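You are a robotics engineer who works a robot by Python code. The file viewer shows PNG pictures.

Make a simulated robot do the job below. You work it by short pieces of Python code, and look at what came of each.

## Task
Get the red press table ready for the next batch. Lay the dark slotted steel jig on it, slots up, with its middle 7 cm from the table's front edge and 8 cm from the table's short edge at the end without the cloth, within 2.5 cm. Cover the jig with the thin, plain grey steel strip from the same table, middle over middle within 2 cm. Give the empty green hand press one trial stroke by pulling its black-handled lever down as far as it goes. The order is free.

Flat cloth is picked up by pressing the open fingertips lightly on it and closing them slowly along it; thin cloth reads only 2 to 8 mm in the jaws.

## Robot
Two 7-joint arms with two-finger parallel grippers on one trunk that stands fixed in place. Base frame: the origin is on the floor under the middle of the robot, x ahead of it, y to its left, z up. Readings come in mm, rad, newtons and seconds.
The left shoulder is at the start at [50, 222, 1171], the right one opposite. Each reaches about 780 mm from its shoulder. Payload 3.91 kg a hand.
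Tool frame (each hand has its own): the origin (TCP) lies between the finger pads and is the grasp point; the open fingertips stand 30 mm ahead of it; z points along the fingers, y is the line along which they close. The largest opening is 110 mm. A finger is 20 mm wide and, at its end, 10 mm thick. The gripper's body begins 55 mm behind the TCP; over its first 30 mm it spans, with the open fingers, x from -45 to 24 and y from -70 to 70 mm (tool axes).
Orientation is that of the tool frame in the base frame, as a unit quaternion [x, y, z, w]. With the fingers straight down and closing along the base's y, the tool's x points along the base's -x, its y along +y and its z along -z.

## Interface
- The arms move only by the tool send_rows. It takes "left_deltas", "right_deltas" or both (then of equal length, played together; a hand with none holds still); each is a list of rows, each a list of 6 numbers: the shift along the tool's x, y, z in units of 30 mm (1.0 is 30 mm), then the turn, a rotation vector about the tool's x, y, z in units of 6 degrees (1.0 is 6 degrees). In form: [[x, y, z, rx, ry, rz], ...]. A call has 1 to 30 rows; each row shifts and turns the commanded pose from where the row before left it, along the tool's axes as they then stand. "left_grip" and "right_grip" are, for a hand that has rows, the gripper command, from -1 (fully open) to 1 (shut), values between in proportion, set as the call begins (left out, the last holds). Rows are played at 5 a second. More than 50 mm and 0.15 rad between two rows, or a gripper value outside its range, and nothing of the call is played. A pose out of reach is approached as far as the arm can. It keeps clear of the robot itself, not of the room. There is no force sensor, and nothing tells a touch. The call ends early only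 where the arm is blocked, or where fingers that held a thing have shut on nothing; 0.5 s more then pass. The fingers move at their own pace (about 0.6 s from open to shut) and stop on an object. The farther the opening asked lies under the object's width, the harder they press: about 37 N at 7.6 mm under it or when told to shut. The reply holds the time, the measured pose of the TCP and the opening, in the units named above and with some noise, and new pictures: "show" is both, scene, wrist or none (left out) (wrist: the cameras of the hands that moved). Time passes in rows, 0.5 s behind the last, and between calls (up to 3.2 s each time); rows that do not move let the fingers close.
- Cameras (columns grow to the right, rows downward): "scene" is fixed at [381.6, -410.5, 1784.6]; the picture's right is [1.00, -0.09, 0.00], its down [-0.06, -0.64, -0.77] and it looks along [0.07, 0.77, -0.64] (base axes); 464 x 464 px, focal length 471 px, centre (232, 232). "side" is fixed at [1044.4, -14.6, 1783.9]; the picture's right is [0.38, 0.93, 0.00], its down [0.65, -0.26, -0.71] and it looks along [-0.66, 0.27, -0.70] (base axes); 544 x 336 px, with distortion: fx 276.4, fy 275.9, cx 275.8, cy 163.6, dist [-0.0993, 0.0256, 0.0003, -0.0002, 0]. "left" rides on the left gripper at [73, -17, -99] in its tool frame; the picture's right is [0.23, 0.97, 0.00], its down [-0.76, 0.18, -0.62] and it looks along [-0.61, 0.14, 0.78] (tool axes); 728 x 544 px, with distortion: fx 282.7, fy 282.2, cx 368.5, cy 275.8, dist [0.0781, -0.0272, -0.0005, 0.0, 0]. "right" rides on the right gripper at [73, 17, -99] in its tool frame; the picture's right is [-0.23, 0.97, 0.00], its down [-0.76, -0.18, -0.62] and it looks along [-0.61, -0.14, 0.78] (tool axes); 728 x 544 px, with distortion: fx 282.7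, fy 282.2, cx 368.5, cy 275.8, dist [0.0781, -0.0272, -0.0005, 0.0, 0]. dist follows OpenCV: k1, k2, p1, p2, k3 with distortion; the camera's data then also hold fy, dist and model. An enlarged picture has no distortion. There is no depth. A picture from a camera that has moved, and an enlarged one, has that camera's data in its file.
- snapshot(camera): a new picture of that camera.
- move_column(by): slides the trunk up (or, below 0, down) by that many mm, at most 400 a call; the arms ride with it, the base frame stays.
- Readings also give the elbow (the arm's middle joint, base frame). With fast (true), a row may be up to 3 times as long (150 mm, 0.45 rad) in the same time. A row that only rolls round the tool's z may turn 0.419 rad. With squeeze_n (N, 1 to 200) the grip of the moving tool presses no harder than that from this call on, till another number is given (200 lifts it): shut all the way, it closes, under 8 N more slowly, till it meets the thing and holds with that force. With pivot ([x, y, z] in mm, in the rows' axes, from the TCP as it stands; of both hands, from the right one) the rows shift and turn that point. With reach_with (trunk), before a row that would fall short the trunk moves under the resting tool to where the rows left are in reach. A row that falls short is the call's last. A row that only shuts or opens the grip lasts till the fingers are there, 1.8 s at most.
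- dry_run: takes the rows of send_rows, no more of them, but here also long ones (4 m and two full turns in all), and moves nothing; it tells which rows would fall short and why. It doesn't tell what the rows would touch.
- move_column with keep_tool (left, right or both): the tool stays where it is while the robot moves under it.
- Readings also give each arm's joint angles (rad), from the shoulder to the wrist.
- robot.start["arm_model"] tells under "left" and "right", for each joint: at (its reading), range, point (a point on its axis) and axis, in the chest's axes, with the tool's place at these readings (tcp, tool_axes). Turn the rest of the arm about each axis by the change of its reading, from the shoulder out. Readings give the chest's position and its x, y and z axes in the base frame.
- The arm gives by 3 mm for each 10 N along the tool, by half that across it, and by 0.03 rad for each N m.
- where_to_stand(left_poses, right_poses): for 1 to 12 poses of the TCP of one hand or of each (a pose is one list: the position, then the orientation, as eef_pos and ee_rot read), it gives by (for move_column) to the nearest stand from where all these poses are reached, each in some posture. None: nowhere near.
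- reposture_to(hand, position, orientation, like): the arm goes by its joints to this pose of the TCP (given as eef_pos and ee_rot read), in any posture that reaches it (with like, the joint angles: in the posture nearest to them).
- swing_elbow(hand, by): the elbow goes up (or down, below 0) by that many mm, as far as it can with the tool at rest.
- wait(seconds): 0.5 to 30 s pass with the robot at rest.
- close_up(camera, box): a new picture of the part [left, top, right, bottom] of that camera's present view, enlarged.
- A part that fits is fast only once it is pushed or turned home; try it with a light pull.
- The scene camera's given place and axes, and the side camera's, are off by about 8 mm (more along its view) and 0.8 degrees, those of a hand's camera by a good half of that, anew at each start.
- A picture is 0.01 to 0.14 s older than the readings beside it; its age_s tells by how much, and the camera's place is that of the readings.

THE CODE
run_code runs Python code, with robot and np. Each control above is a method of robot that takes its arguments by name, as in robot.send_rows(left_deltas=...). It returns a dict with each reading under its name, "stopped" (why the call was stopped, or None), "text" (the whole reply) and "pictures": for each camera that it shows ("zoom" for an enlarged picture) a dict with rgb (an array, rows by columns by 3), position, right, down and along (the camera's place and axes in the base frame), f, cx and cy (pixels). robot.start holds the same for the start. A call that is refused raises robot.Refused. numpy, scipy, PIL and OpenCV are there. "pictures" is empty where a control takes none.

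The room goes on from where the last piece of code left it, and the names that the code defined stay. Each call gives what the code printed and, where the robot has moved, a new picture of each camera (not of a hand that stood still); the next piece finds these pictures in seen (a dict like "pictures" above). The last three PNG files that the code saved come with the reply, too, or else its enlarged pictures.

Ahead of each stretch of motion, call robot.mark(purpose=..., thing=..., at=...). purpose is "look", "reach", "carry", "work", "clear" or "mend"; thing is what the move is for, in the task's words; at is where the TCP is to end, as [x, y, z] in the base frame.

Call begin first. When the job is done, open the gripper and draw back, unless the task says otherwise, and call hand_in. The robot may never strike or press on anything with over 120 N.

Request:
begin()

```text
The code runs in /workdir/runs/start0.
t: 0.0
left_eef_pos: [299.7, 459.2, 1365.8]
left_ee_rot: [0.0, 1.0, 0.0, 0.001]
left_width: 110.0
left_joint angles: [2.545, -0.08, 1.536, 1.134, 0.667, 2.011, 1.852]
left_elbow: [217.1, 216.4, 1419.2]
right_eef_pos: [273.6, 54.4, 1366.4]
right_ee_rot: [0.0, 1.0, 0.001, 0.0]
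right_width: 110.1
right_joint angles: [2.546, -0.031, -1.457, 1.077, -0.667, 2.011, -1.759]
right_elbow: [215.6, -191.8, 1419.9]
trunk travel left (down, up): [-413.0, 69.0]
chest position: [-0.1, 1.2, 1171.3]
chest axes: [[1.0, 0.0004, 0.0], [-0.0004, 1.0, 0.0], [0.0, 0.0, 1.0]]
at 0 s; pictures: scene, right, left, side
```

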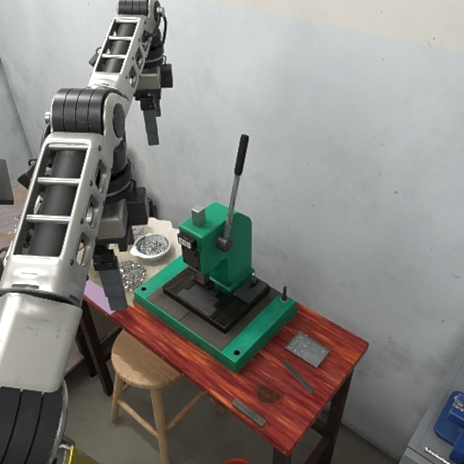

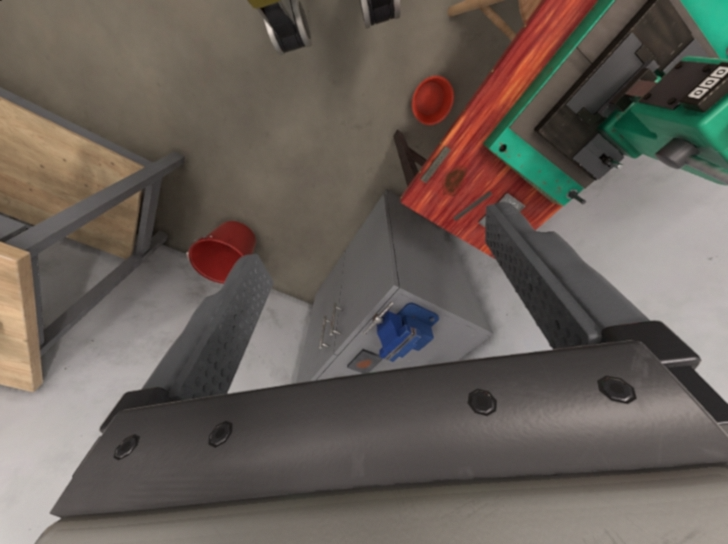

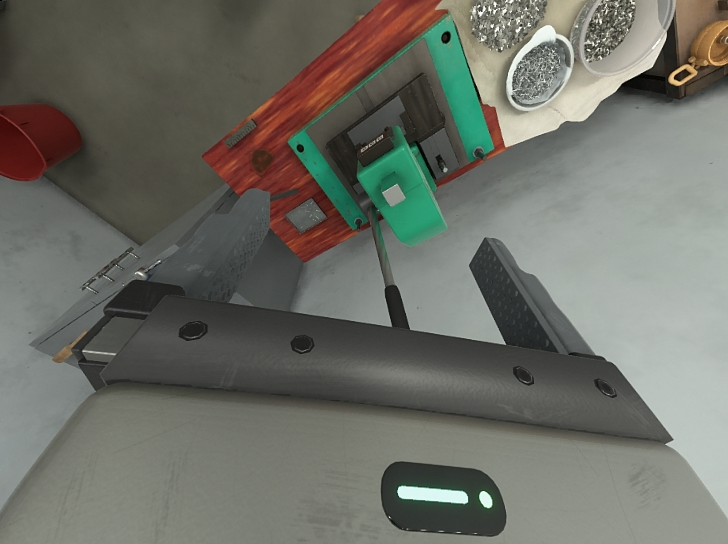

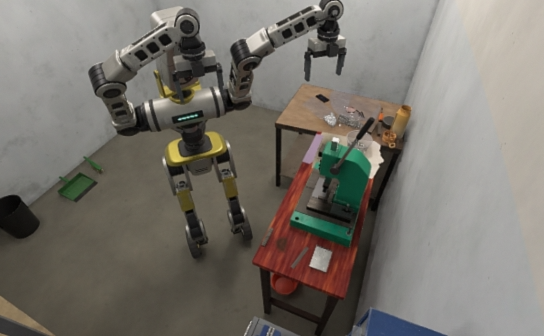

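```python
import json
print(robot.start.keys())
for k,v in robot.start.items():
    if k not in('pictures','text'): print(k,v)
for k,p in robot.start['pictures'].items():
    print(k,{a:b for a,b in p.items() if a!='rgb'})
z1=robot.close_up(camera='scene',box=[220,310,375,465-1])
z2=robot.close_up(camera='side',box=[245,200,365,310])
z3=robot.close_up(camera='scene',box=[130,120,330,320])
print({a:b for a,b in z1['pictures']['zoom'].items() if a!='rgb'}, z1['pictures']['zoom']['rgb'].shape)
```

```text
dict_keys(['stopped', 'text', 't', 'left_eef_pos', 'left_ee_rot', 'left_width', 'left_joint angles', 'left_elbow', 'right_eef_pos', 'right_ee_rot', 'right_width', 'right_joint angles', 'right_elbow', 'trunk travel left (down, up)', 'chest position', 'chest axes', 'pictures', 'arm_model'])
stopped None
t 0.0
left_eef_pos [299.7, 459.2, 1365.8]
left_ee_rot [0.0, 1.0, 0.0, 0.001]
left_width 110.0
left_joint angles [2.545, -0.08, 1.536, 1.134, 0.667, 2.011, 1.852]
left_elbow [217.1, 216.4, 1419.2]
right_eef_pos [273.6, 54.4, 1366.4]
right_ee_rot [0.0, 1.0, 0.001, 0.0]
right_width 110.1
right_joint angles [2.546, -0.031, -1.457, 1.077, -0.667, 2.011, -1.759]
right_elbow [215.6, -191.8, 1419.9]
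trunk travel left (down, up) [-413.0, 69.0]
chest position [-0.1, 1.2, 1171.3]
chest axes [[1.0, 0.0004, 0.0], [-0.0004, 1.0, 0.0], [0.0, 0.0, 1.0]]
arm_model {'left': {'at': [2.54469, -0.08011, 1.53641, 1.13516, 0.66637, 2.00992, 1.85249], 'range': [[-1.15192, 2.96706], [-0.40143, 2.56563], [-2.56563, 2.56563], [0.03491, 2.51327], [-2.86234, 2.86234], [-2.00713, 2.00713], [-3.00197, 3.00197]], 'point': [[50.0, 157.8, 0.0], [50.0, 222.2, 0.0], [100.0, 215.1, 73.6], [217.1, 218.3, 247.1], [250.2, 288.6, 300.5], [299.5, 458.9, 383.8], [299.5, 458.9, 328.8]], 'axis': [[0.0, -1.0, 0.0], [-0.8271, 0.0, 0.562], [-0.5602, 0.0801, -0.8245], [-0.8282, -0.0343, 0.5594], [-0.2513, -0.8694, -0.4254], [-0.9607, 0.2777, 0.0], [-0.0001, -0.0003, 1.0]], 'slides': [False, False, False, False, False, False, False], 'tcp': [299.5, 458.9, 193.8], 'tool_axes': [[-1.0, -0.0003, -0.0001], [-0.0003, 1.0, 0.0003], [0.0001, 0.0003, -1.0]]}, 'right': {'at': [2.54661, -0.03072, -1.4577, 1.07652, -0.66724, 2.0101, -1.75842], 'range': [[-1.15192, 2.96706], [-0.40143, 2.56563], [-2.56563, 2.56563], [0.03491, 2.51327], [-2.86234, 2.86234], [-2.00713, 2.00713], [-3.00197, 3.00197]], 'point': [[50.0, -157.8, 0.0], [50.0, -222.2, 0.0], [100.0, -219.5, 73.9], [214.5, -193.2, 247.1], [241.0, -120.2, 300.6], [273.9, 53.9, 384.1], [274.0, 53.9, 329.1]], 'axis': [[0.0, -1.0, 0.0], [0.8282, 0.0, -0.5605], [0.5602, 0.0307, 0.8278], [-0.8209, -0.1129, 0.5598], [0.1684, 0.8888, 0.4262], [-0.9825, 0.1862, -0.0001], [0.0003, 0.001, -1.0]], 'slides': [False, False, False, False, False, False, False], 'tcp': [274.0, 54.0, 194.1], 'tool_axes': [[-1.0, -0.0003, -0.0003], [-0.0003, 1.0, 0.001], [0.0003, 0.001, -1.0]]}}
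scene {'position': array([ 381.6, -410.5, 1784.6]), 'right': array([ 0.9957, -0.0932,  0.    ]), 'down': array([-0.0595, -0.6361, -0.7693]), 'along': array([ 0.0717,  0.766 , -0.6388]), 'f': 470.8, 'cx': 232.0, 'cy': 232.0, 'age_s': 0.022}
right {'position': array([ 200.5,   72.5, 1465.1]), 'right': array([2.268e-01, 9.739e-01, 8.000e-04]), 'down': array([ 0.7616, -0.1779,  0.6232]), 'along': array([ 0.6071, -0.1407, -0.782 ]), 'f': 282.7, 'cx': 368.5, 'cy': 275.8, 'fy': 282.2, 'dist': array([ 0.0781, -0.0272, -0.0005,  0.    ,  0.    ]), 'model': 'radial', 'age_s': 0.036}
left {'position': array([ 225.4,  440.8, 1463.6]), 'right': array([-0.2283,  0.9736,  0.0012]), 'down': array([0.7621, 0.1779, 0.6225]), 'along': array([ 0.6059,  0.1429, -0.7826]), 'f': 282.7, 'cx': 368.5, 'cy': 275.8, 'fy': 282.2, 'dist': array([ 0.0781, -0.0272, -0.0005,  0.    ,  0.    ]), 'model': 'radial', 'age_s': 0.051}
side {'position': array([1044.4,  -14.6, 1783.9]), 'right': array([0.375, 0.927, 0.   ]), 'down': array([ 0.652 , -0.2638, -0.7109]), 'along': array([-0.659 ,  0.2666, -0.7033]), 'f': 276.4, 'cx': 275.8, 'cy': 163.6, 'fy': 275.9, 'dist': array([-0.0993,  0.0256,  0.0003, -0.0002,  0.    ]), 'model': 'radial', 'age_s': 0.025}
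{'position': array([ 381.6, -410.5, 1784.6]), 'right': array([ 0.9957, -0.0932,  0.    ]), 'down': array([-0.0595, -0.6361, -0.7693]), 'along': array([ 0.0717,  0.766 , -0.6388]), 'f': 1409.5, 'cx': 35.9, 'cy': -230.5, 'age_s': 0.022} (464, 464, 3)
at 0 s; pictures: 002_zoom.png, 003_zoom.png, 004_zoom.png
```

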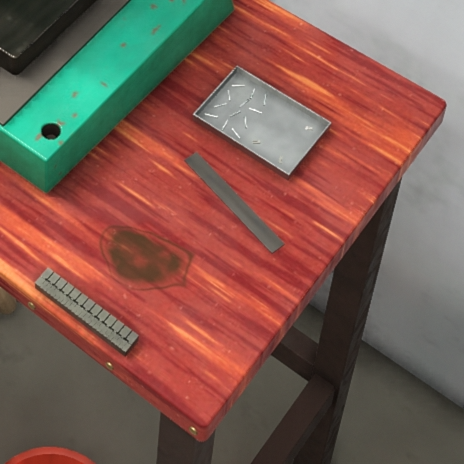

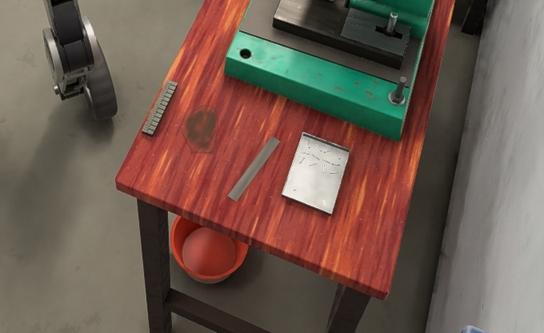

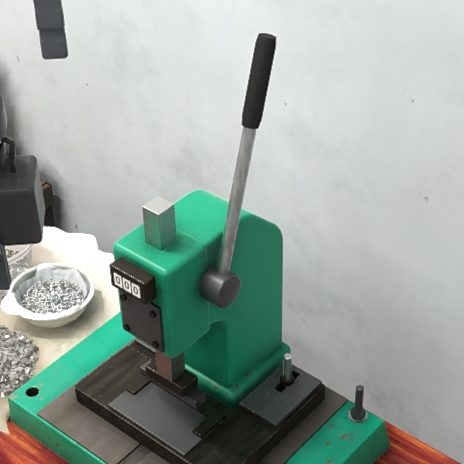

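```python
import cv2
from PIL import Image, ImageDraw
from scipy.spatial.transform import Rotation as Rot
np.set_printoptions(precision=3,suppress=True,linewidth=160)
def ray(p,u,v):
    f=p['f']; fy=p.get('fy',f)
    if p.get('dist') is not None:
        K=np.array([[f,0,p['cx']],[0,fy,p['cy']],[0,0,1]])
        x,y=cv2.undistortPointsIter(np.array([[[u,v]]],float),K,np.array(p['dist'],float),None,None,(3,100,1e-10))[0,0]
    else:
        x=(u-p['cx'])/f; y=(v-p['cy'])/fy
    d=np.array(p['right'])*x+np.array(p['down'])*y+np.array(p['along'])
    return np.array(p['position'],float), d/np.linalg.norm(d)
def onz(p,u,v,z):
    o,d=ray(p,u,v); return o+d*(z-o[2])/d[2]
def tri(*obs):
    A=np.zeros((3,3));b=np.zeros(3);R=[]
    for p,u,v in obs:
        o,d=ray(p,u,v);M=np.eye(3)-np.outer(d,d);A+=M;b+=M@o;R.append((o,M))
    X=np.linalg.solve(A,b)
    return X,[round(float(np.linalg.norm(M@(X-o))),1) for o,M in R]
def proj(p,X):
    d=np.array(X,float)-np.array(p['position'])
    z=d@np.array(p['along']);x=d@np.array(p['right'])/z;y=d@np.array(p['down'])/z
    if p.get('dist') is not None:
        k1,k2,p1,p2,k3=p['dist'];r=x*x+y*y;s=1+k1*r+k2*r*r+k3*r**3
        x,y=x*s+2*p1*x*y+p2*(r+2*x*x),y*s+p1*(r+2*y*y)+2*p2*x*y
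    return np.array([p['f']*x+p['cx'],p.get('fy',p['f'])*y+p['cy']])
def zoom(cam,box):
    return robot.close_up(camera=cam,box=[int(b) for b in box])['pictures']['zoom']
def save(p,name,s=2,grid=50,pts=None):
    im=Image.fromarray(p['rgb']); W,H=im.size
    im=im.resize((int(W*s),int(H*s)),Image.BICUBIC); d=ImageDraw.Draw(im)
    if grid:
        for u in range(0,W,grid):
            d.line([(u*s,0),(u*s,8)],fill='yellow'); d.text((u*s+2,8),str(u),fill='yellow')
        for v in range(0,H,grid):
            d.line([(0,v*s),(8,v*s)],fill='yellow'); d.text((9,v*s),str(v),fill='yellow')
    if pts is not None:
        for X in pts:
            u,v=(proj(p,X)+0.5)*s
            d.ellipse([u-2,v-2,u+2,v+2],outline='cyan')
    im.save(name)
S0=robot.start['pictures']
zs1=z1['pictures']['zoom']; zd1=z2['pictures']['zoom']; zs2=z3['pictures']['zoom']
zl1=zoom('left',[190,100,370,280]); zr1=zoom('right',[390,120,580,270])
save(zs1,'a.png');save(zd1,'b.png');save(zl1,'c.png',1.5)
for z in (zs1,zd1,zl1,zr1): print(z['rgb'].shape,z['f'],z['cx'],z['cy'])
```

```text
(464, 464, 3) 1409.5 35.9 -230.5
(333, 544, 3) 795.1 184.2 -105.3
(543, 728, 3) 872.6 630.2 529.8
(543, 728, 3) 1042.4 -52.2 563.1
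at 0 s; pictures: a.png, b.png, c.png
```

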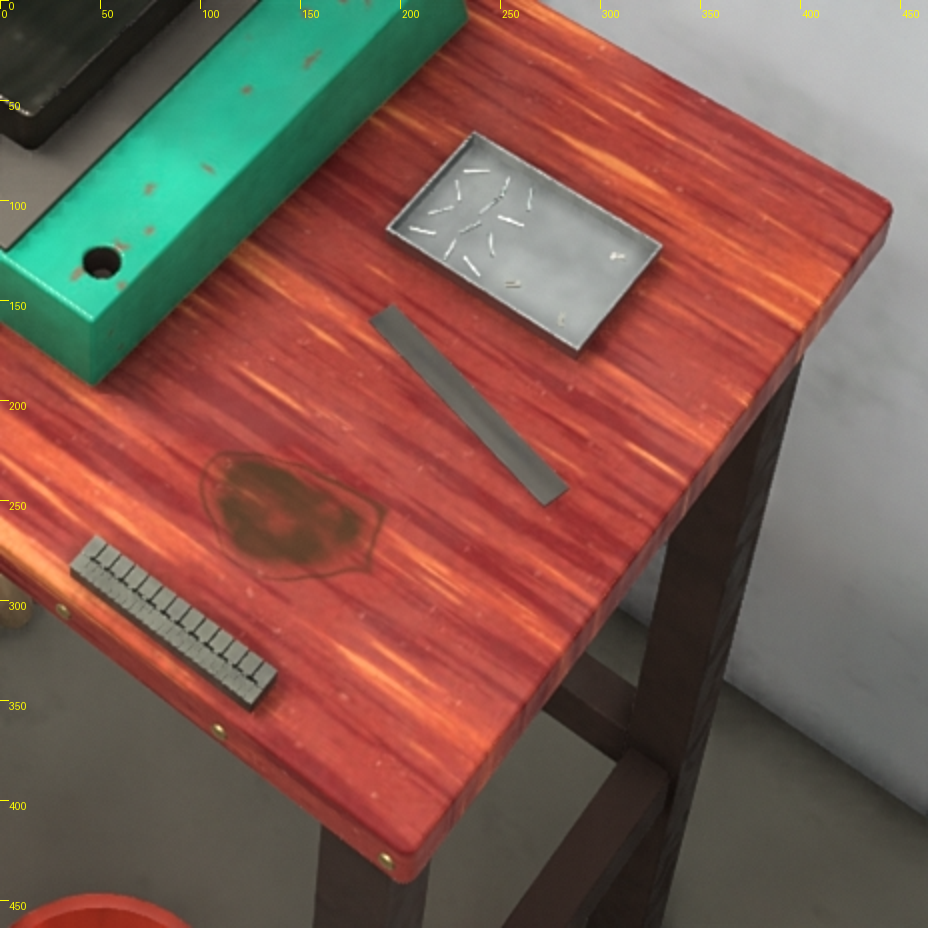

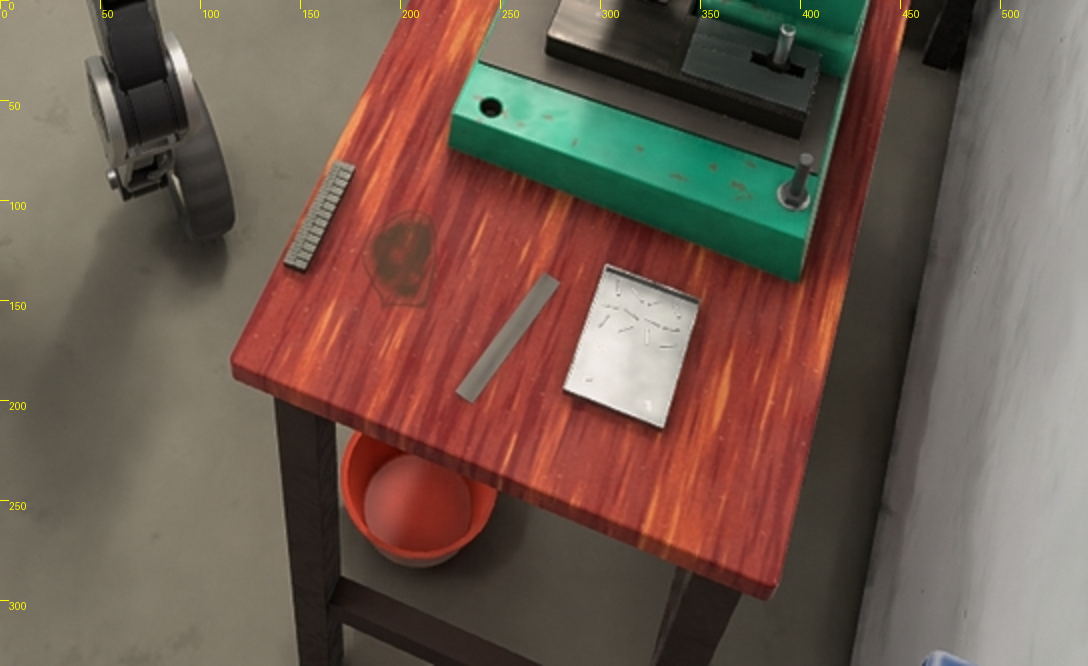

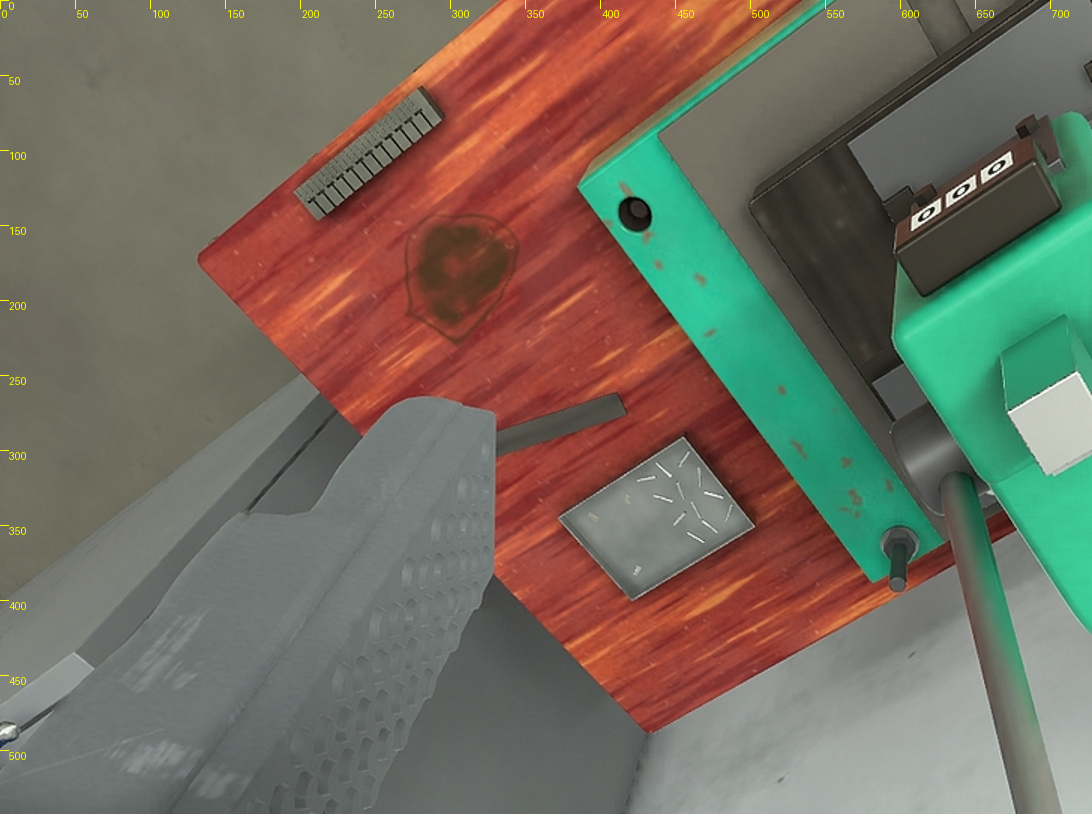

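```python
save(zr1,'a.png',1.5)
zd2=zoom('side',[290,110,400,230]); save(zd2,'b.png',2)
save(zs2,'c.png',2)
```

```text
at 0 s; pictures: a.png, b.png, c.png
```

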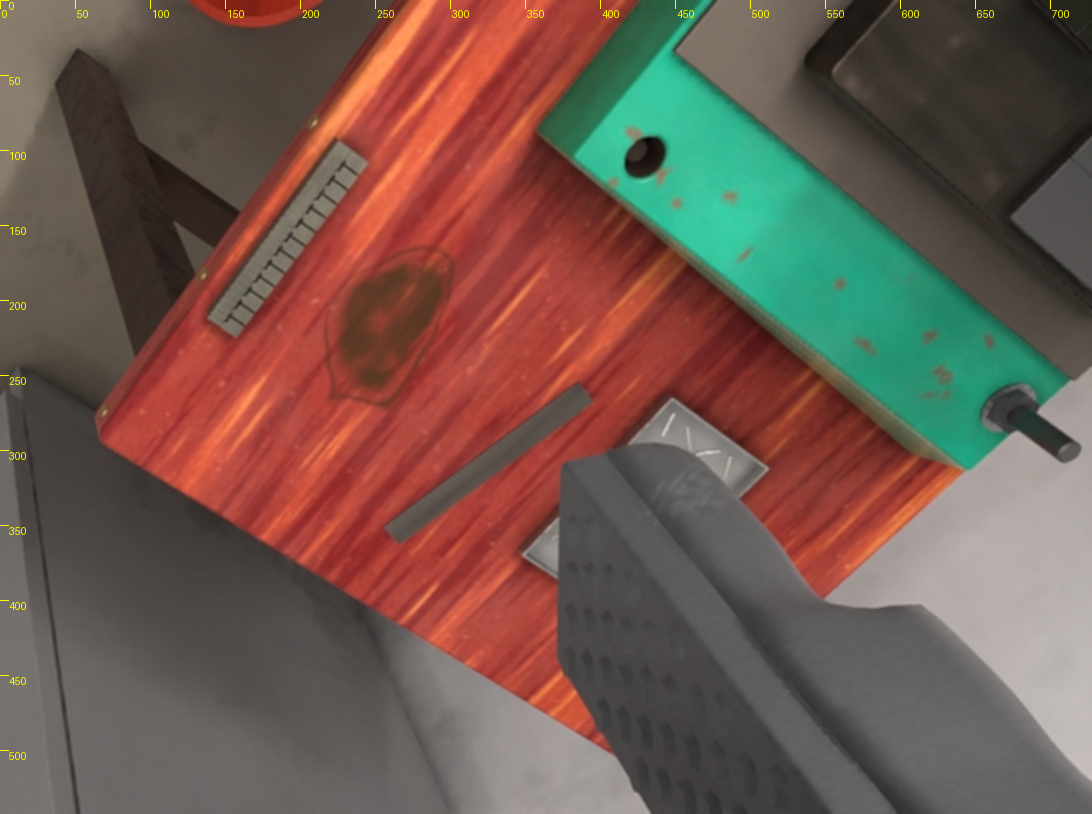

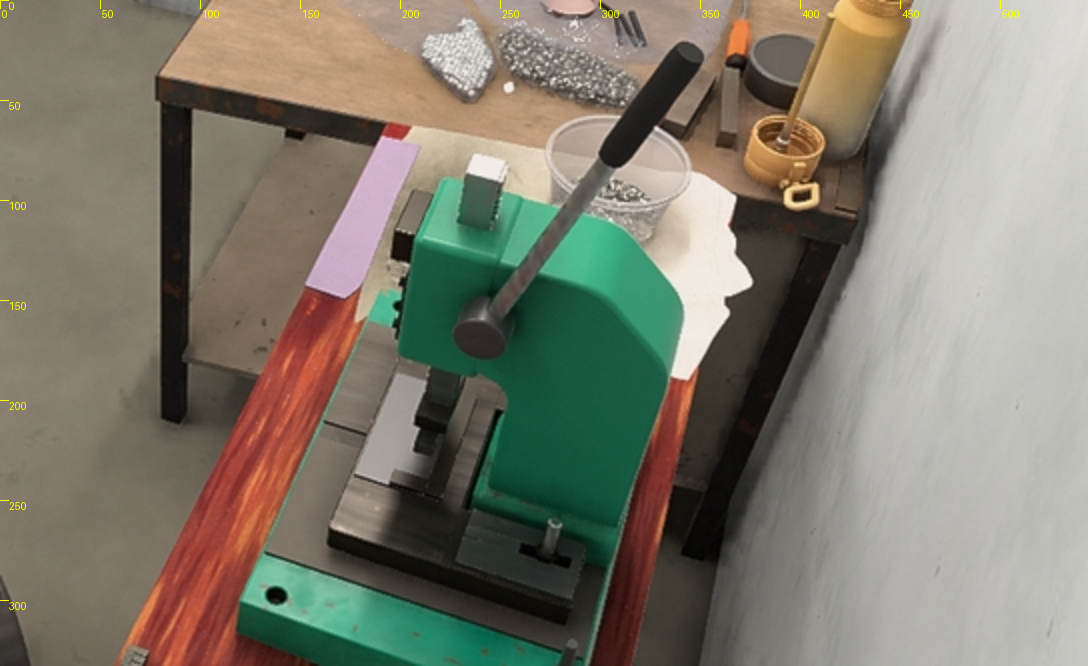

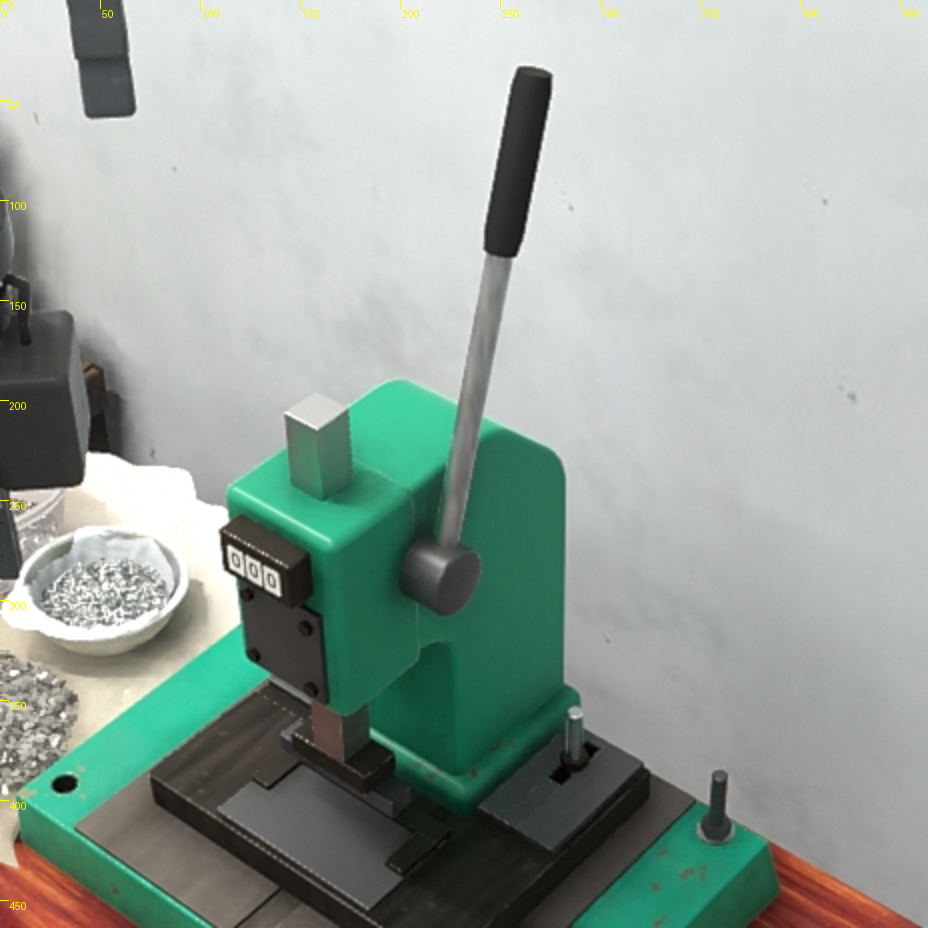

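```python
def P(p,u,v,s): return (p,u/s-0.5+0.5/s,v/s-0.5+0.5/s)
obs={}
def add(n,cam,p,u,v,s): obs.setdefault(n,[]).append((cam,)+P(p,u,v,s))
T={'jA':[(97,535),(355,166),(442,118),(368,162)],'jB':[(70,566),(336,161),(420,90),(339,140)],'jC':[(251,705),(284,263),(294,192),(207,317)],'jD':[(277,674),(304,269),(318,221),(236,337)],
'sE':[(392,304),(560,283),(627,413),(593,399)],'sF':[(369,320),(544,273),(618,393),(580,381)],'sG':[(546,506),(456,393),None,(385,526)],'sH':[(568,489),(472,403),None,(399,544)],
't1':[(387,229),(607,265),(683,437),(672,398)],'t2':[(474,132),(699,299),(755,526),(768,468)],'t3':[(577,349),(564,390),(559,517),(523,553)],'t4':[(662,245),(663,428),(632,600),None],
'cF':[(413,853),(231,360),(197,261),(101,440)],'cB':[(892,205),(778,586),(650,734),None],'hole':[(102,262),(490,106),(634,214),(645,157)]}
for n,l in T.items():
    for c,p,s,uv in zip(('scene','side','left','right'),(zs1,zd1,zl1,zr1),(2,2,1.5,1.5),l):
        if uv: add(n,c,p,*uv,s)
add('bolt','scene',zs2,720,775,2);add('bolt','side',zd1,806,158,2);add('bolt','left',zl1,898,584,1.5);add('bolt','right',zr1,1070,452,1.5)
add('ltop','scene',zs2,534,73,2);add('ltop','side',zd2,688,53,2)
add('lbot','scene',zs2,502,250,2);add('lbot','side',zd2,613,157,2)
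add('hub','scene',zs2,456,586,2);add('hub','side',zd2,479,338,2)
add('ram','scene',zs2,318,411,2);add('ram','side',zd2,487,168,2)
add('bolt2','scene',zs2,575,712,2);add('bolt2','side',zd2,555,523,2)
for n,l in obs.items(): print(n,*tri(*[o[1:] for o in l]))
zl2=zoom('left',[320,150,460,340]); zr2=zoom('right',[590,50,727,200])
save(zl2,'a.png',1.5);save(zr2,'b.png',1.5)
```

```text
jA [436.219 221.933 726.489] [15.0, 7.2, 10.8, 2.1]
jB [424.999 210.543 724.074] [14.0, 7.0, 9.7, 1.7]
jC [490.494 144.334 724.013] [13.8, 7.2, 10.1, 2.2]
jD [502.145 156.014 725.858] [14.3, 7.9, 10.2, 2.7]
sE [577.533 325.708 718.597] [16.2, 7.3, 11.9, 2.5]
sF [566.262 319.03  718.334] [16.0, 7.5, 11.8, 2.8]
sG [626.994 218.424 728.545] [12.0, 6.8, 6.3]
sH [637.955 224.883 729.904] [11.9, 6.9, 5.9]
t1 [581.28  360.626 726.635] [16.0, 7.4, 12.0, 2.8]
t2 [630.096 409.738 727.242] [17.2, 7.8, 13.0, 3.2]
t3 [652.51  290.443 724.799] [16.2, 7.6, 12.5, 3.1]
t4 [701.307 339.423 723.932] [18.0, 8.3, 11.8]
cF [543.453  85.366 716.151] [15.0, 8.5, 10.9, 2.9]
cB [815.066 359.259 713.259] [19.0, 9.4, 11.9]
hole [448.615 327.697 765.393] [15.1, 7.0, 10.7, 2.2]
bolt [600.539 497.643 815.826] [16.5, 7.2, 12.9, 3.3]
ltop [ 498.868  533.398 1277.296] [1.0, 1.0]
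lbot [ 481.568  514.921 1190.877] [2.5, 2.5]
hub [ 451.91   465.278 1015.449] [5.1, 5.1]
ram [ 384.645  495.942 1112.114] [3.4, 3.4]
bolt2 [526.376 512.46  867.46 ] [5.1, 5.1]
at 0 s; pictures: a.png, b.png
```

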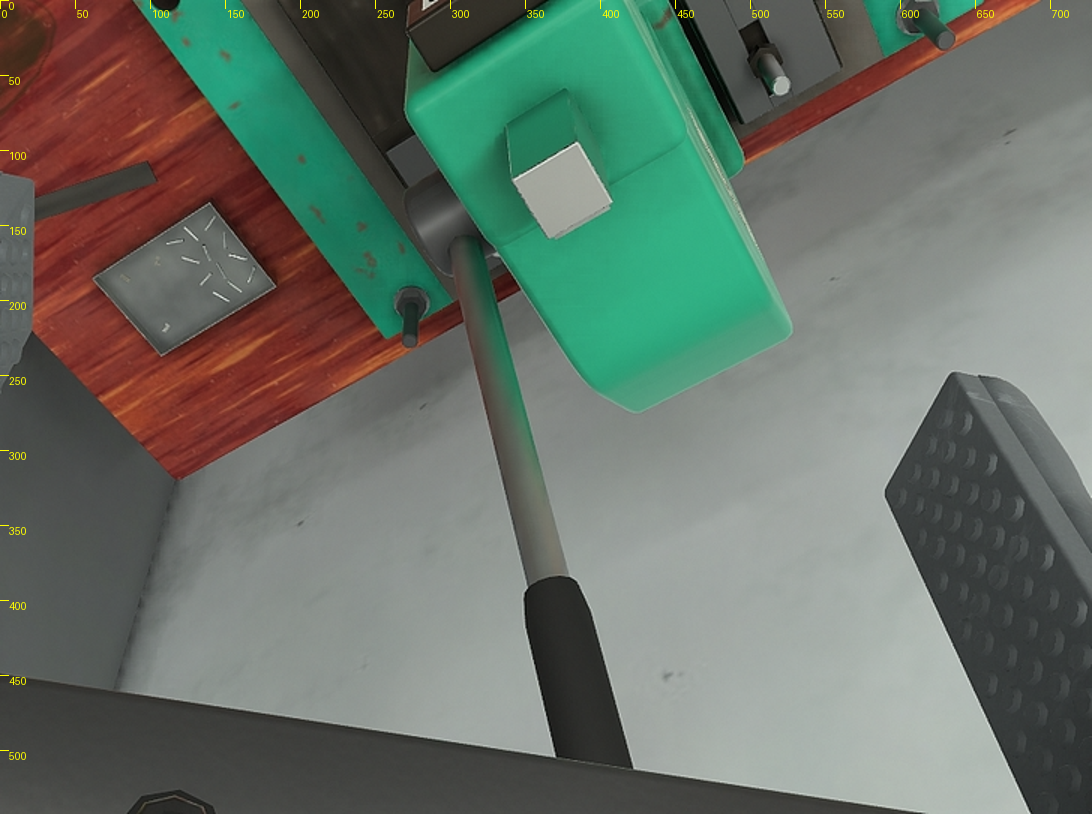

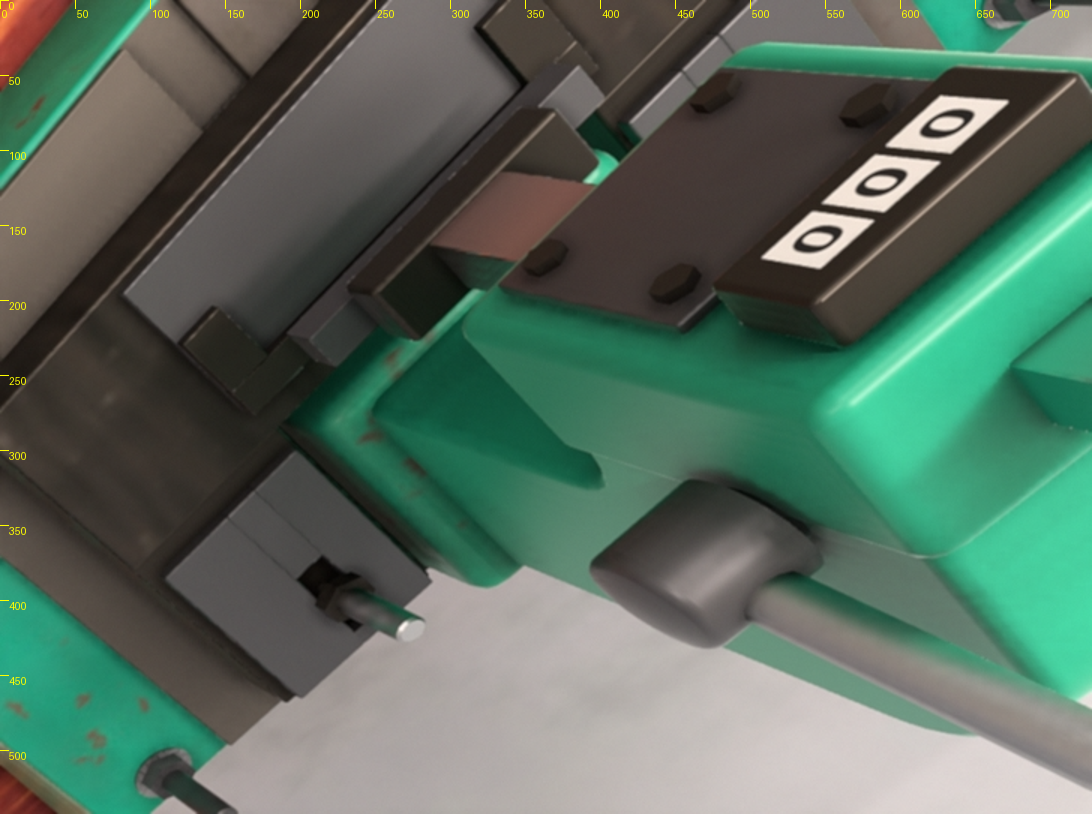

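```python
add('ram','left',zl2,563,190,1.5);add('lbot','left',zl2,552,592,1.5);add('bolt2','right',zr2,411,629,1.5)
add('c0','scene',zs2,254,570,2);add('c0','left',zl1,961,189,1.5);add('c0','right',zr2,881,183,1.5)
zs3=zoom('scene',[115,85,195,165]); zs4=zoom('scene',[75,240,155,320]); zd3=zoom('side',[290,30,370,90])
save(zs3,'a.png',1.5);save(zs4,'b.png',1.5);save(zd3,'c.png',1.5)
def tips(pos,quat,w):
    R=Rot.from_quat(quat).as_matrix()
    return [np.array(pos)+R@np.array([x,s*(w/2+y),30]) for s in(1,-1) for x in(-10,10) for y in (0,10)]
tl=tips(robot.start['left_eef_pos'],robot.start['left_ee_rot'],110);tr=tips(robot.start['right_eef_pos'],robot.start['right_ee_rot'],110)
save(zs3,'a.png',1.5,pts=tl);save(zs4,'b.png',1.5,pts=tr);save(zd3,'c.png',1.5,pts=tl)
```

```text
at 0 s; pictures: a.png, b.png, c.png
```

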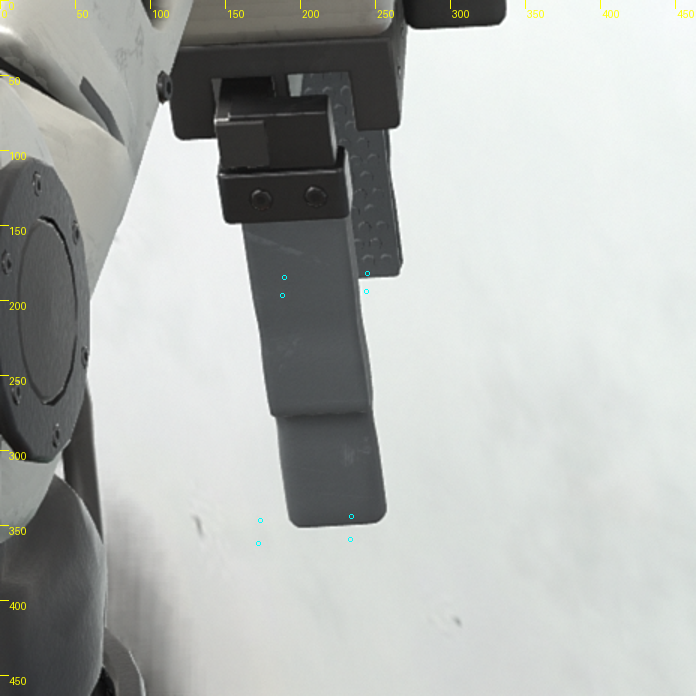

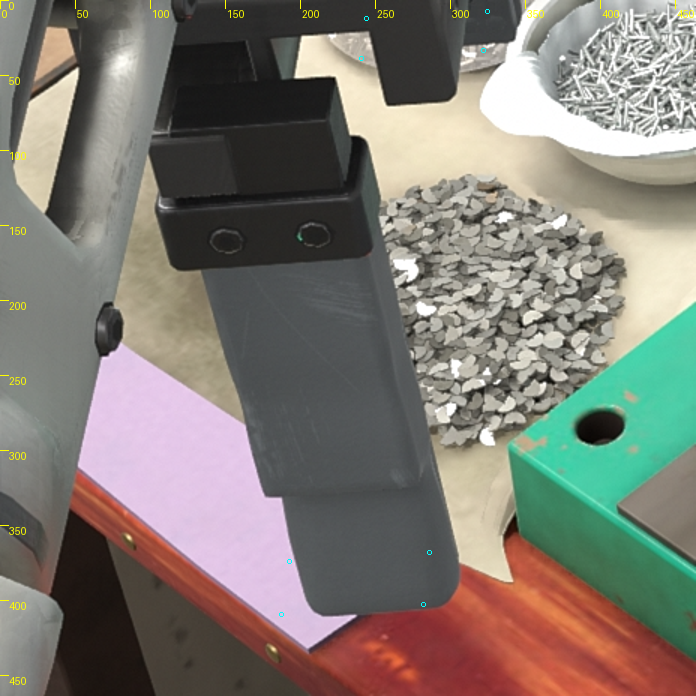

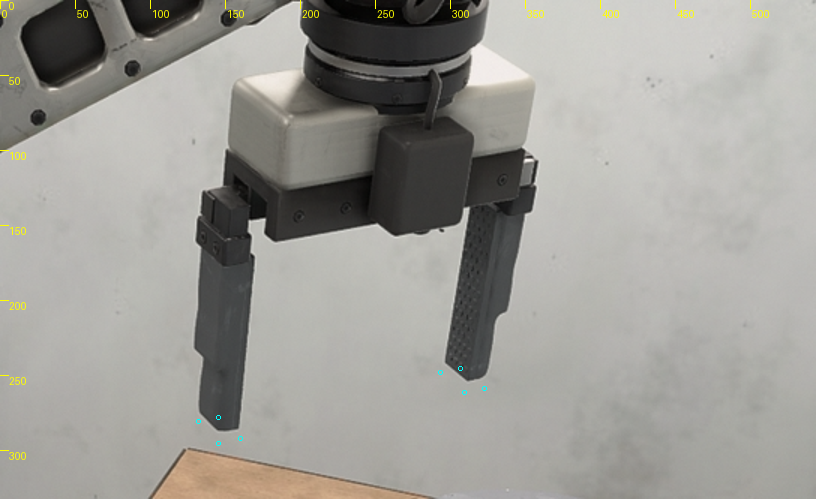

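```python
from scipy.optimize import least_squares
Lp=np.array(robot.start['left_eef_pos']);Rp=np.array(robot.start['right_eef_pos'])
known=[('scene',P(zs3,403,276,1.5),Lp+[10,55,-30]),('scene',P(zs3,340,527,1.5),Lp+[0,-65,-30]),('scene',P(zs4,386,614,1.5),Rp+[0,-65,-30]),
('side',P(zd3,445,362,1.5),Lp+[-10,55,-30]),('side',P(zd3,467,381,1.5),Lp+[10,55,-30]),('side',P(zd3,239,428,1.5),Lp+[10,-55,-30]),('side',P(zd3,218,432,1.5),Lp+[10,-65,-30])]
cams=['scene','side','left','right']
def corr(p,c):
    B=np.array([p['right'],p['down'],p['along']]).T
    q=dict(p); q['position']=np.array(p['position'])+B@c[:3]
    B2=B@Rot.from_rotvec(c[3:]).as_matrix()
    q['right'],q['down'],q['along']=B2.T
    return q
def bundle(extra=None):
    names=[n for n in obs if len(obs[n])>1]
    X0=np.array([tri(*[o[1:] for o in obs[n]])[0] for n in names])
    def res(x):
        C={c:x[6*i:6*i+6] for i,c in enumerate(cams)}; X=dict(zip(names,x[24:].reshape(-1,3))); r=[]
        for c in cams:
            k=1 if c in('scene','side') else .55
            r+=list(C[c][:3]/(np.array([4.5,4.5,8])*k))+list(C[c][3:]/(np.radians(.5)*k))
        for n in names:
            for c,p,u,v in obs[n]:
                dist=np.linalg.norm(X[n]-p['position'])
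                r+=list((proj(corr(p,C[c]),X[n])-[u,v])/np.hypot(1.0,0.5*p['f']/dist))
        for c,(p,u,v),K in known:
            r+=list((proj(corr(p,C[c]),K)-[u,v])/3.0)
        if extra: r+=list(extra(X))
        return np.array(r)
    s=least_squares(res,np.r_[np.zeros(24),X0.ravel()],loss='soft_l1',x_scale=np.r_[np.tile([1,1,1,.001,.001,.001],4),np.ones(X0.size)])
    return {c:s.x[6*i:6*i+6] for i,c in enumerate(cams)},dict(zip(names,s.x[24:].reshape(-1,3))),s
def flat(X):
    r=[]
    for g in (['jA','jB','jC','jD'],['sE','sF','sG','sH'],['t1','t2','t3','t4'],['cF','cB']):
        z=np.array([X[n][2] for n in g]); r+=list((z-z.mean())/0.7)
    return r
C,X,s=bundle(flat)
print(s.cost)
for c in C: print(c,C[c][:3],np.degrees(C[c][3:]))
for n in X: print(n,X[n],tri(*[(corr(p,C[c]),u,v) for c,p,u,v in obs[n]])[1])
```

```text
12.831273491762582
scene [ 1.828 -0.044 10.406] [-0.143 -0.802  0.305]
side [-0.679  0.397 -1.662] [-0.26   0.015 -0.004]
left [-1.762  3.032 -2.159] [-0.407 -0.196  0.055]
right [-0.594 -5.217  4.187] [ 0.039 -0.066 -0.108]
jA [433.927 220.586 724.132] [0.4, 0.0, 0.5, 0.1]
jB [422.501 209.034 723.575] [0.5, 0.3, 0.5, 0.3]
jC [487.823 143.107 723.823] [0.7, 0.5, 0.4, 0.3]
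jD [499.861 154.915 724.132] [0.6, 0.2, 0.5, 0.3]
sE [574.691 324.477 716.73 ] [0.5, 0.3, 0.4, 0.5]
sF [563.497 317.861 716.642] [0.2, 0.5, 0.2, 0.3]
sG [621.395 221.13  716.686] [0.3, 0.3, 0.2]
sH [632.611 227.875 716.911] [0.3, 0.1, 0.2]
t1 [578.528 359.349 724.354] [0.3, 0.6, 0.4, 0.1]
t2 [627.462 408.819 724.404] [0.4, 0.5, 0.4, 0.0]
t3 [649.185 289.208 724.169] [0.7, 0.6, 0.4, 0.3]
t4 [698.743 338.447 724.359] [0.5, 0.2, 0.5]
cF [541.019  84.373 715.179] [0.4, 0.4, 0.2, 0.2]
cB [811.8   357.972 714.911] [0.6, 0.8, 0.3]
hole [446.262 326.519 762.556] [0.4, 0.3, 0.2, 0.2]
bolt [597.853 496.705 812.719] [0.6, 0.4, 0.4, 0.1]
ltop [ 488.7    545.404 1264.138] [0.5, 0.5]
lbot [ 470.707  527.313 1175.828] [0.1, 0.0, 0.1]
hub [440.006 477.863 996.399] [0.8, 0.8]
ram [ 372.691  507.95  1096.548] [0.0, 0.3, 0.3]
bolt2 [513.733 529.966 840.9  ] [0.4, 0.5, 0.2]
c0 [ 333.803  468.654 1025.282] [0.3, 0.0, 0.3]
at 0 s; pictures: none, as the robot has not moved
```

```python
AM=robot.start['arm_model']['left']
def fk(q,chest=np.array([0,1.2,1171.3])):
    R=np.eye(3);t=np.zeros(3);pts=[]
    for i in range(7):
        p=np.array(AM['point'][i]);a=np.array(AM['axis'][i]);a=a/np.linalg.norm(a)
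        pts.append(R@p+t+chest)
        Ri=Rot.from_rotvec(a*(q[i]-AM['at'][i])).as_matrix()
        t=t+R@(p-Ri@p);R=R@Ri
    return R@np.array(AM['tcp'])+t+chest,R@np.array(AM['tool_axes']).T,np.array(pts)
nn=X['cB']-X['cF'];nn[2]=0;nn/=np.linalg.norm(nn);uu=np.array([-nn[1],nn[0],0]);zz=np.array([0,0,1.])
print(nn,uu,np.degrees(np.arctan2(nn[1],nn[0])))
for n in ('hub','ltop','lbot','ram','c0','hole','bolt'): print(n,X[n]@uu,X[n]@nn,X[n][2])
HUB=X['hub']+uu*((X['ltop']+X['lbot'])@uu/2-X['hub']@uu)
def lever_pose(th,beta,sx,r=240,off=0):
    th=np.radians(th);b=np.radians(beta)
    d=nn*np.sin(th)+zz*np.cos(th)
    z=-uu*np.cos(b)-d*np.sin(b); x=sx*(d*np.cos(b)-uu*np.sin(b)); y=np.cross(z,x)
    return HUB+r*d+off*z,np.array([x,y,z]).T
def rows_from(p0,R0,poses):
    rows=[]
    for p,R in poses:
        rows.append([float(a) for a in np.r_[R0.T@(p-p0)/30,np.degrees(Rot.from_matrix(R0.T@R).as_rotvec())/6]]);p0,R0=p,R
    return rows
cur=(Lp.copy(),Rot.from_quat(robot.start['left_ee_rot']).as_matrix())
for sx in(-1,1):
  for beta in (0,25,50):
    poses=[lever_pose(17,beta,sx,off=-70),lever_pose(17,beta,sx)]+[lever_pose(t,beta,sx) for t in range(7,-124,-10)]
    r=robot.dry_run(left_deltas=rows_from(*cur,poses))
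    print(sx,beta,r['text'])
print(r.keys())
```

```text
[0.703 0.711 0.   ] [-0.711  0.703  0.   ] 45.29663380457222
hub 23.408107069977284 649.1612959109001 996.3989600316827
ltop 36.309574548890645 731.4194593153076 1264.1383101847273
lbot 36.3726724170134 705.9043370629403 1175.827816120112
ram 92.41754936919754 623.1943108017431 1096.5480732067015
c0 92.4150171472467 567.9087230916986 1025.2821611450609
hole -87.49928559611762 545.9931006343385 762.55625545183
bolt -75.52839060589987 773.5890687507776 812.7194617577476
-1 0 every row is in reach
-1 25 left hand would fall short: row 1, 10, 11, 12, 13, 14 (row 1: joint 3, 6 at its end (1 is at the shoulder); short by 14.0 mm and 0.07 rad; another posture of the arm reaches the last pose; with reach_with the robot looks for a place from which the rows are in reach)
-1 50 left hand would fall short: row 1, 2, 9, 10, 11, 12, 13, 14, 15, 16 (row 1: joint 3, 6 at its end (1 is at the shoulder); short by 72.0 mm and 0.314 rad; another posture of the arm reaches the last pose; with reach_with the robot looks for a place from which the rows are in reach)
1 0 left hand would fall short: row 1, 2, 3, 4, 5, 6, 7 (row 1: joint 1, 6 at its end (1 is at the shoulder); short by 208.0 mm and 2.531 rad; another posture of the arm reaches the last pose; with reach_with the robot looks for a place from which the rows are in reach)
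1 25 left hand would fall short: row 1, 2, 3, 4, 5, 6, 7, 8, 10, 11, 12, 13, 14 (row 1: joint 1, 6 at its end (1 is at the shoulder); short by 196.0 mm and 2.339 rad; another posture of the arm reaches the last pose; with reach_with the robot looks for a place from which the rows are in reach)
1 50 left hand would fall short: row 1, 2, 3, 4, 5, 6, 7, 8, 9, 10, 11, 12, 13, 14, 15, 16 (row 1: joint 3, 6 at its end (1 is at the shoulder); short by 180.0 mm and 2.077 rad; another posture of the arm reaches the last pose; with reach_with the robot looks for a place from which the rows are in reach)
dict_keys(['stopped', 'text', 'left hand would fall short', 'pictures'])
at 0 s; pictures: scene, side
```

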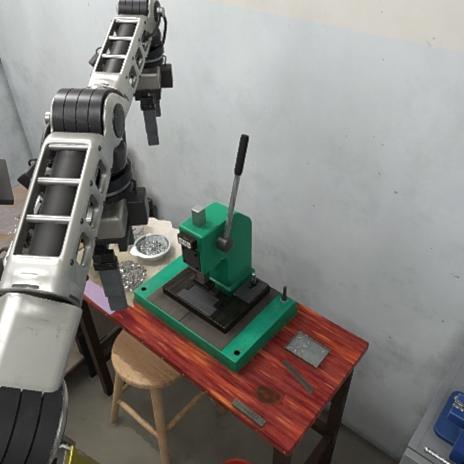

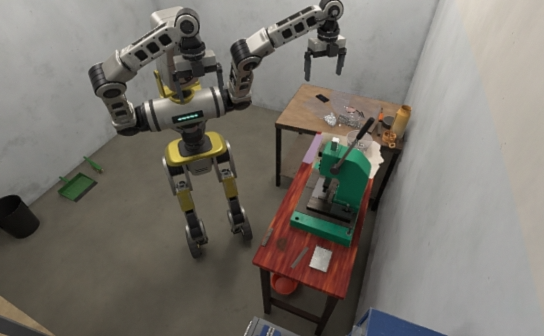

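```python
zs5=zoom('scene',[165,250,243,328]); zd4=zoom('side',[300,165,360,225]); zr3=zoom('right',[590,50,680,140])
save(zs5,'a.png',2);save(zd4,'b.png',2);save(zr3,'c.png',1.5)
```

```text
at 0 s; pictures: a.png, b.png, c.png
```

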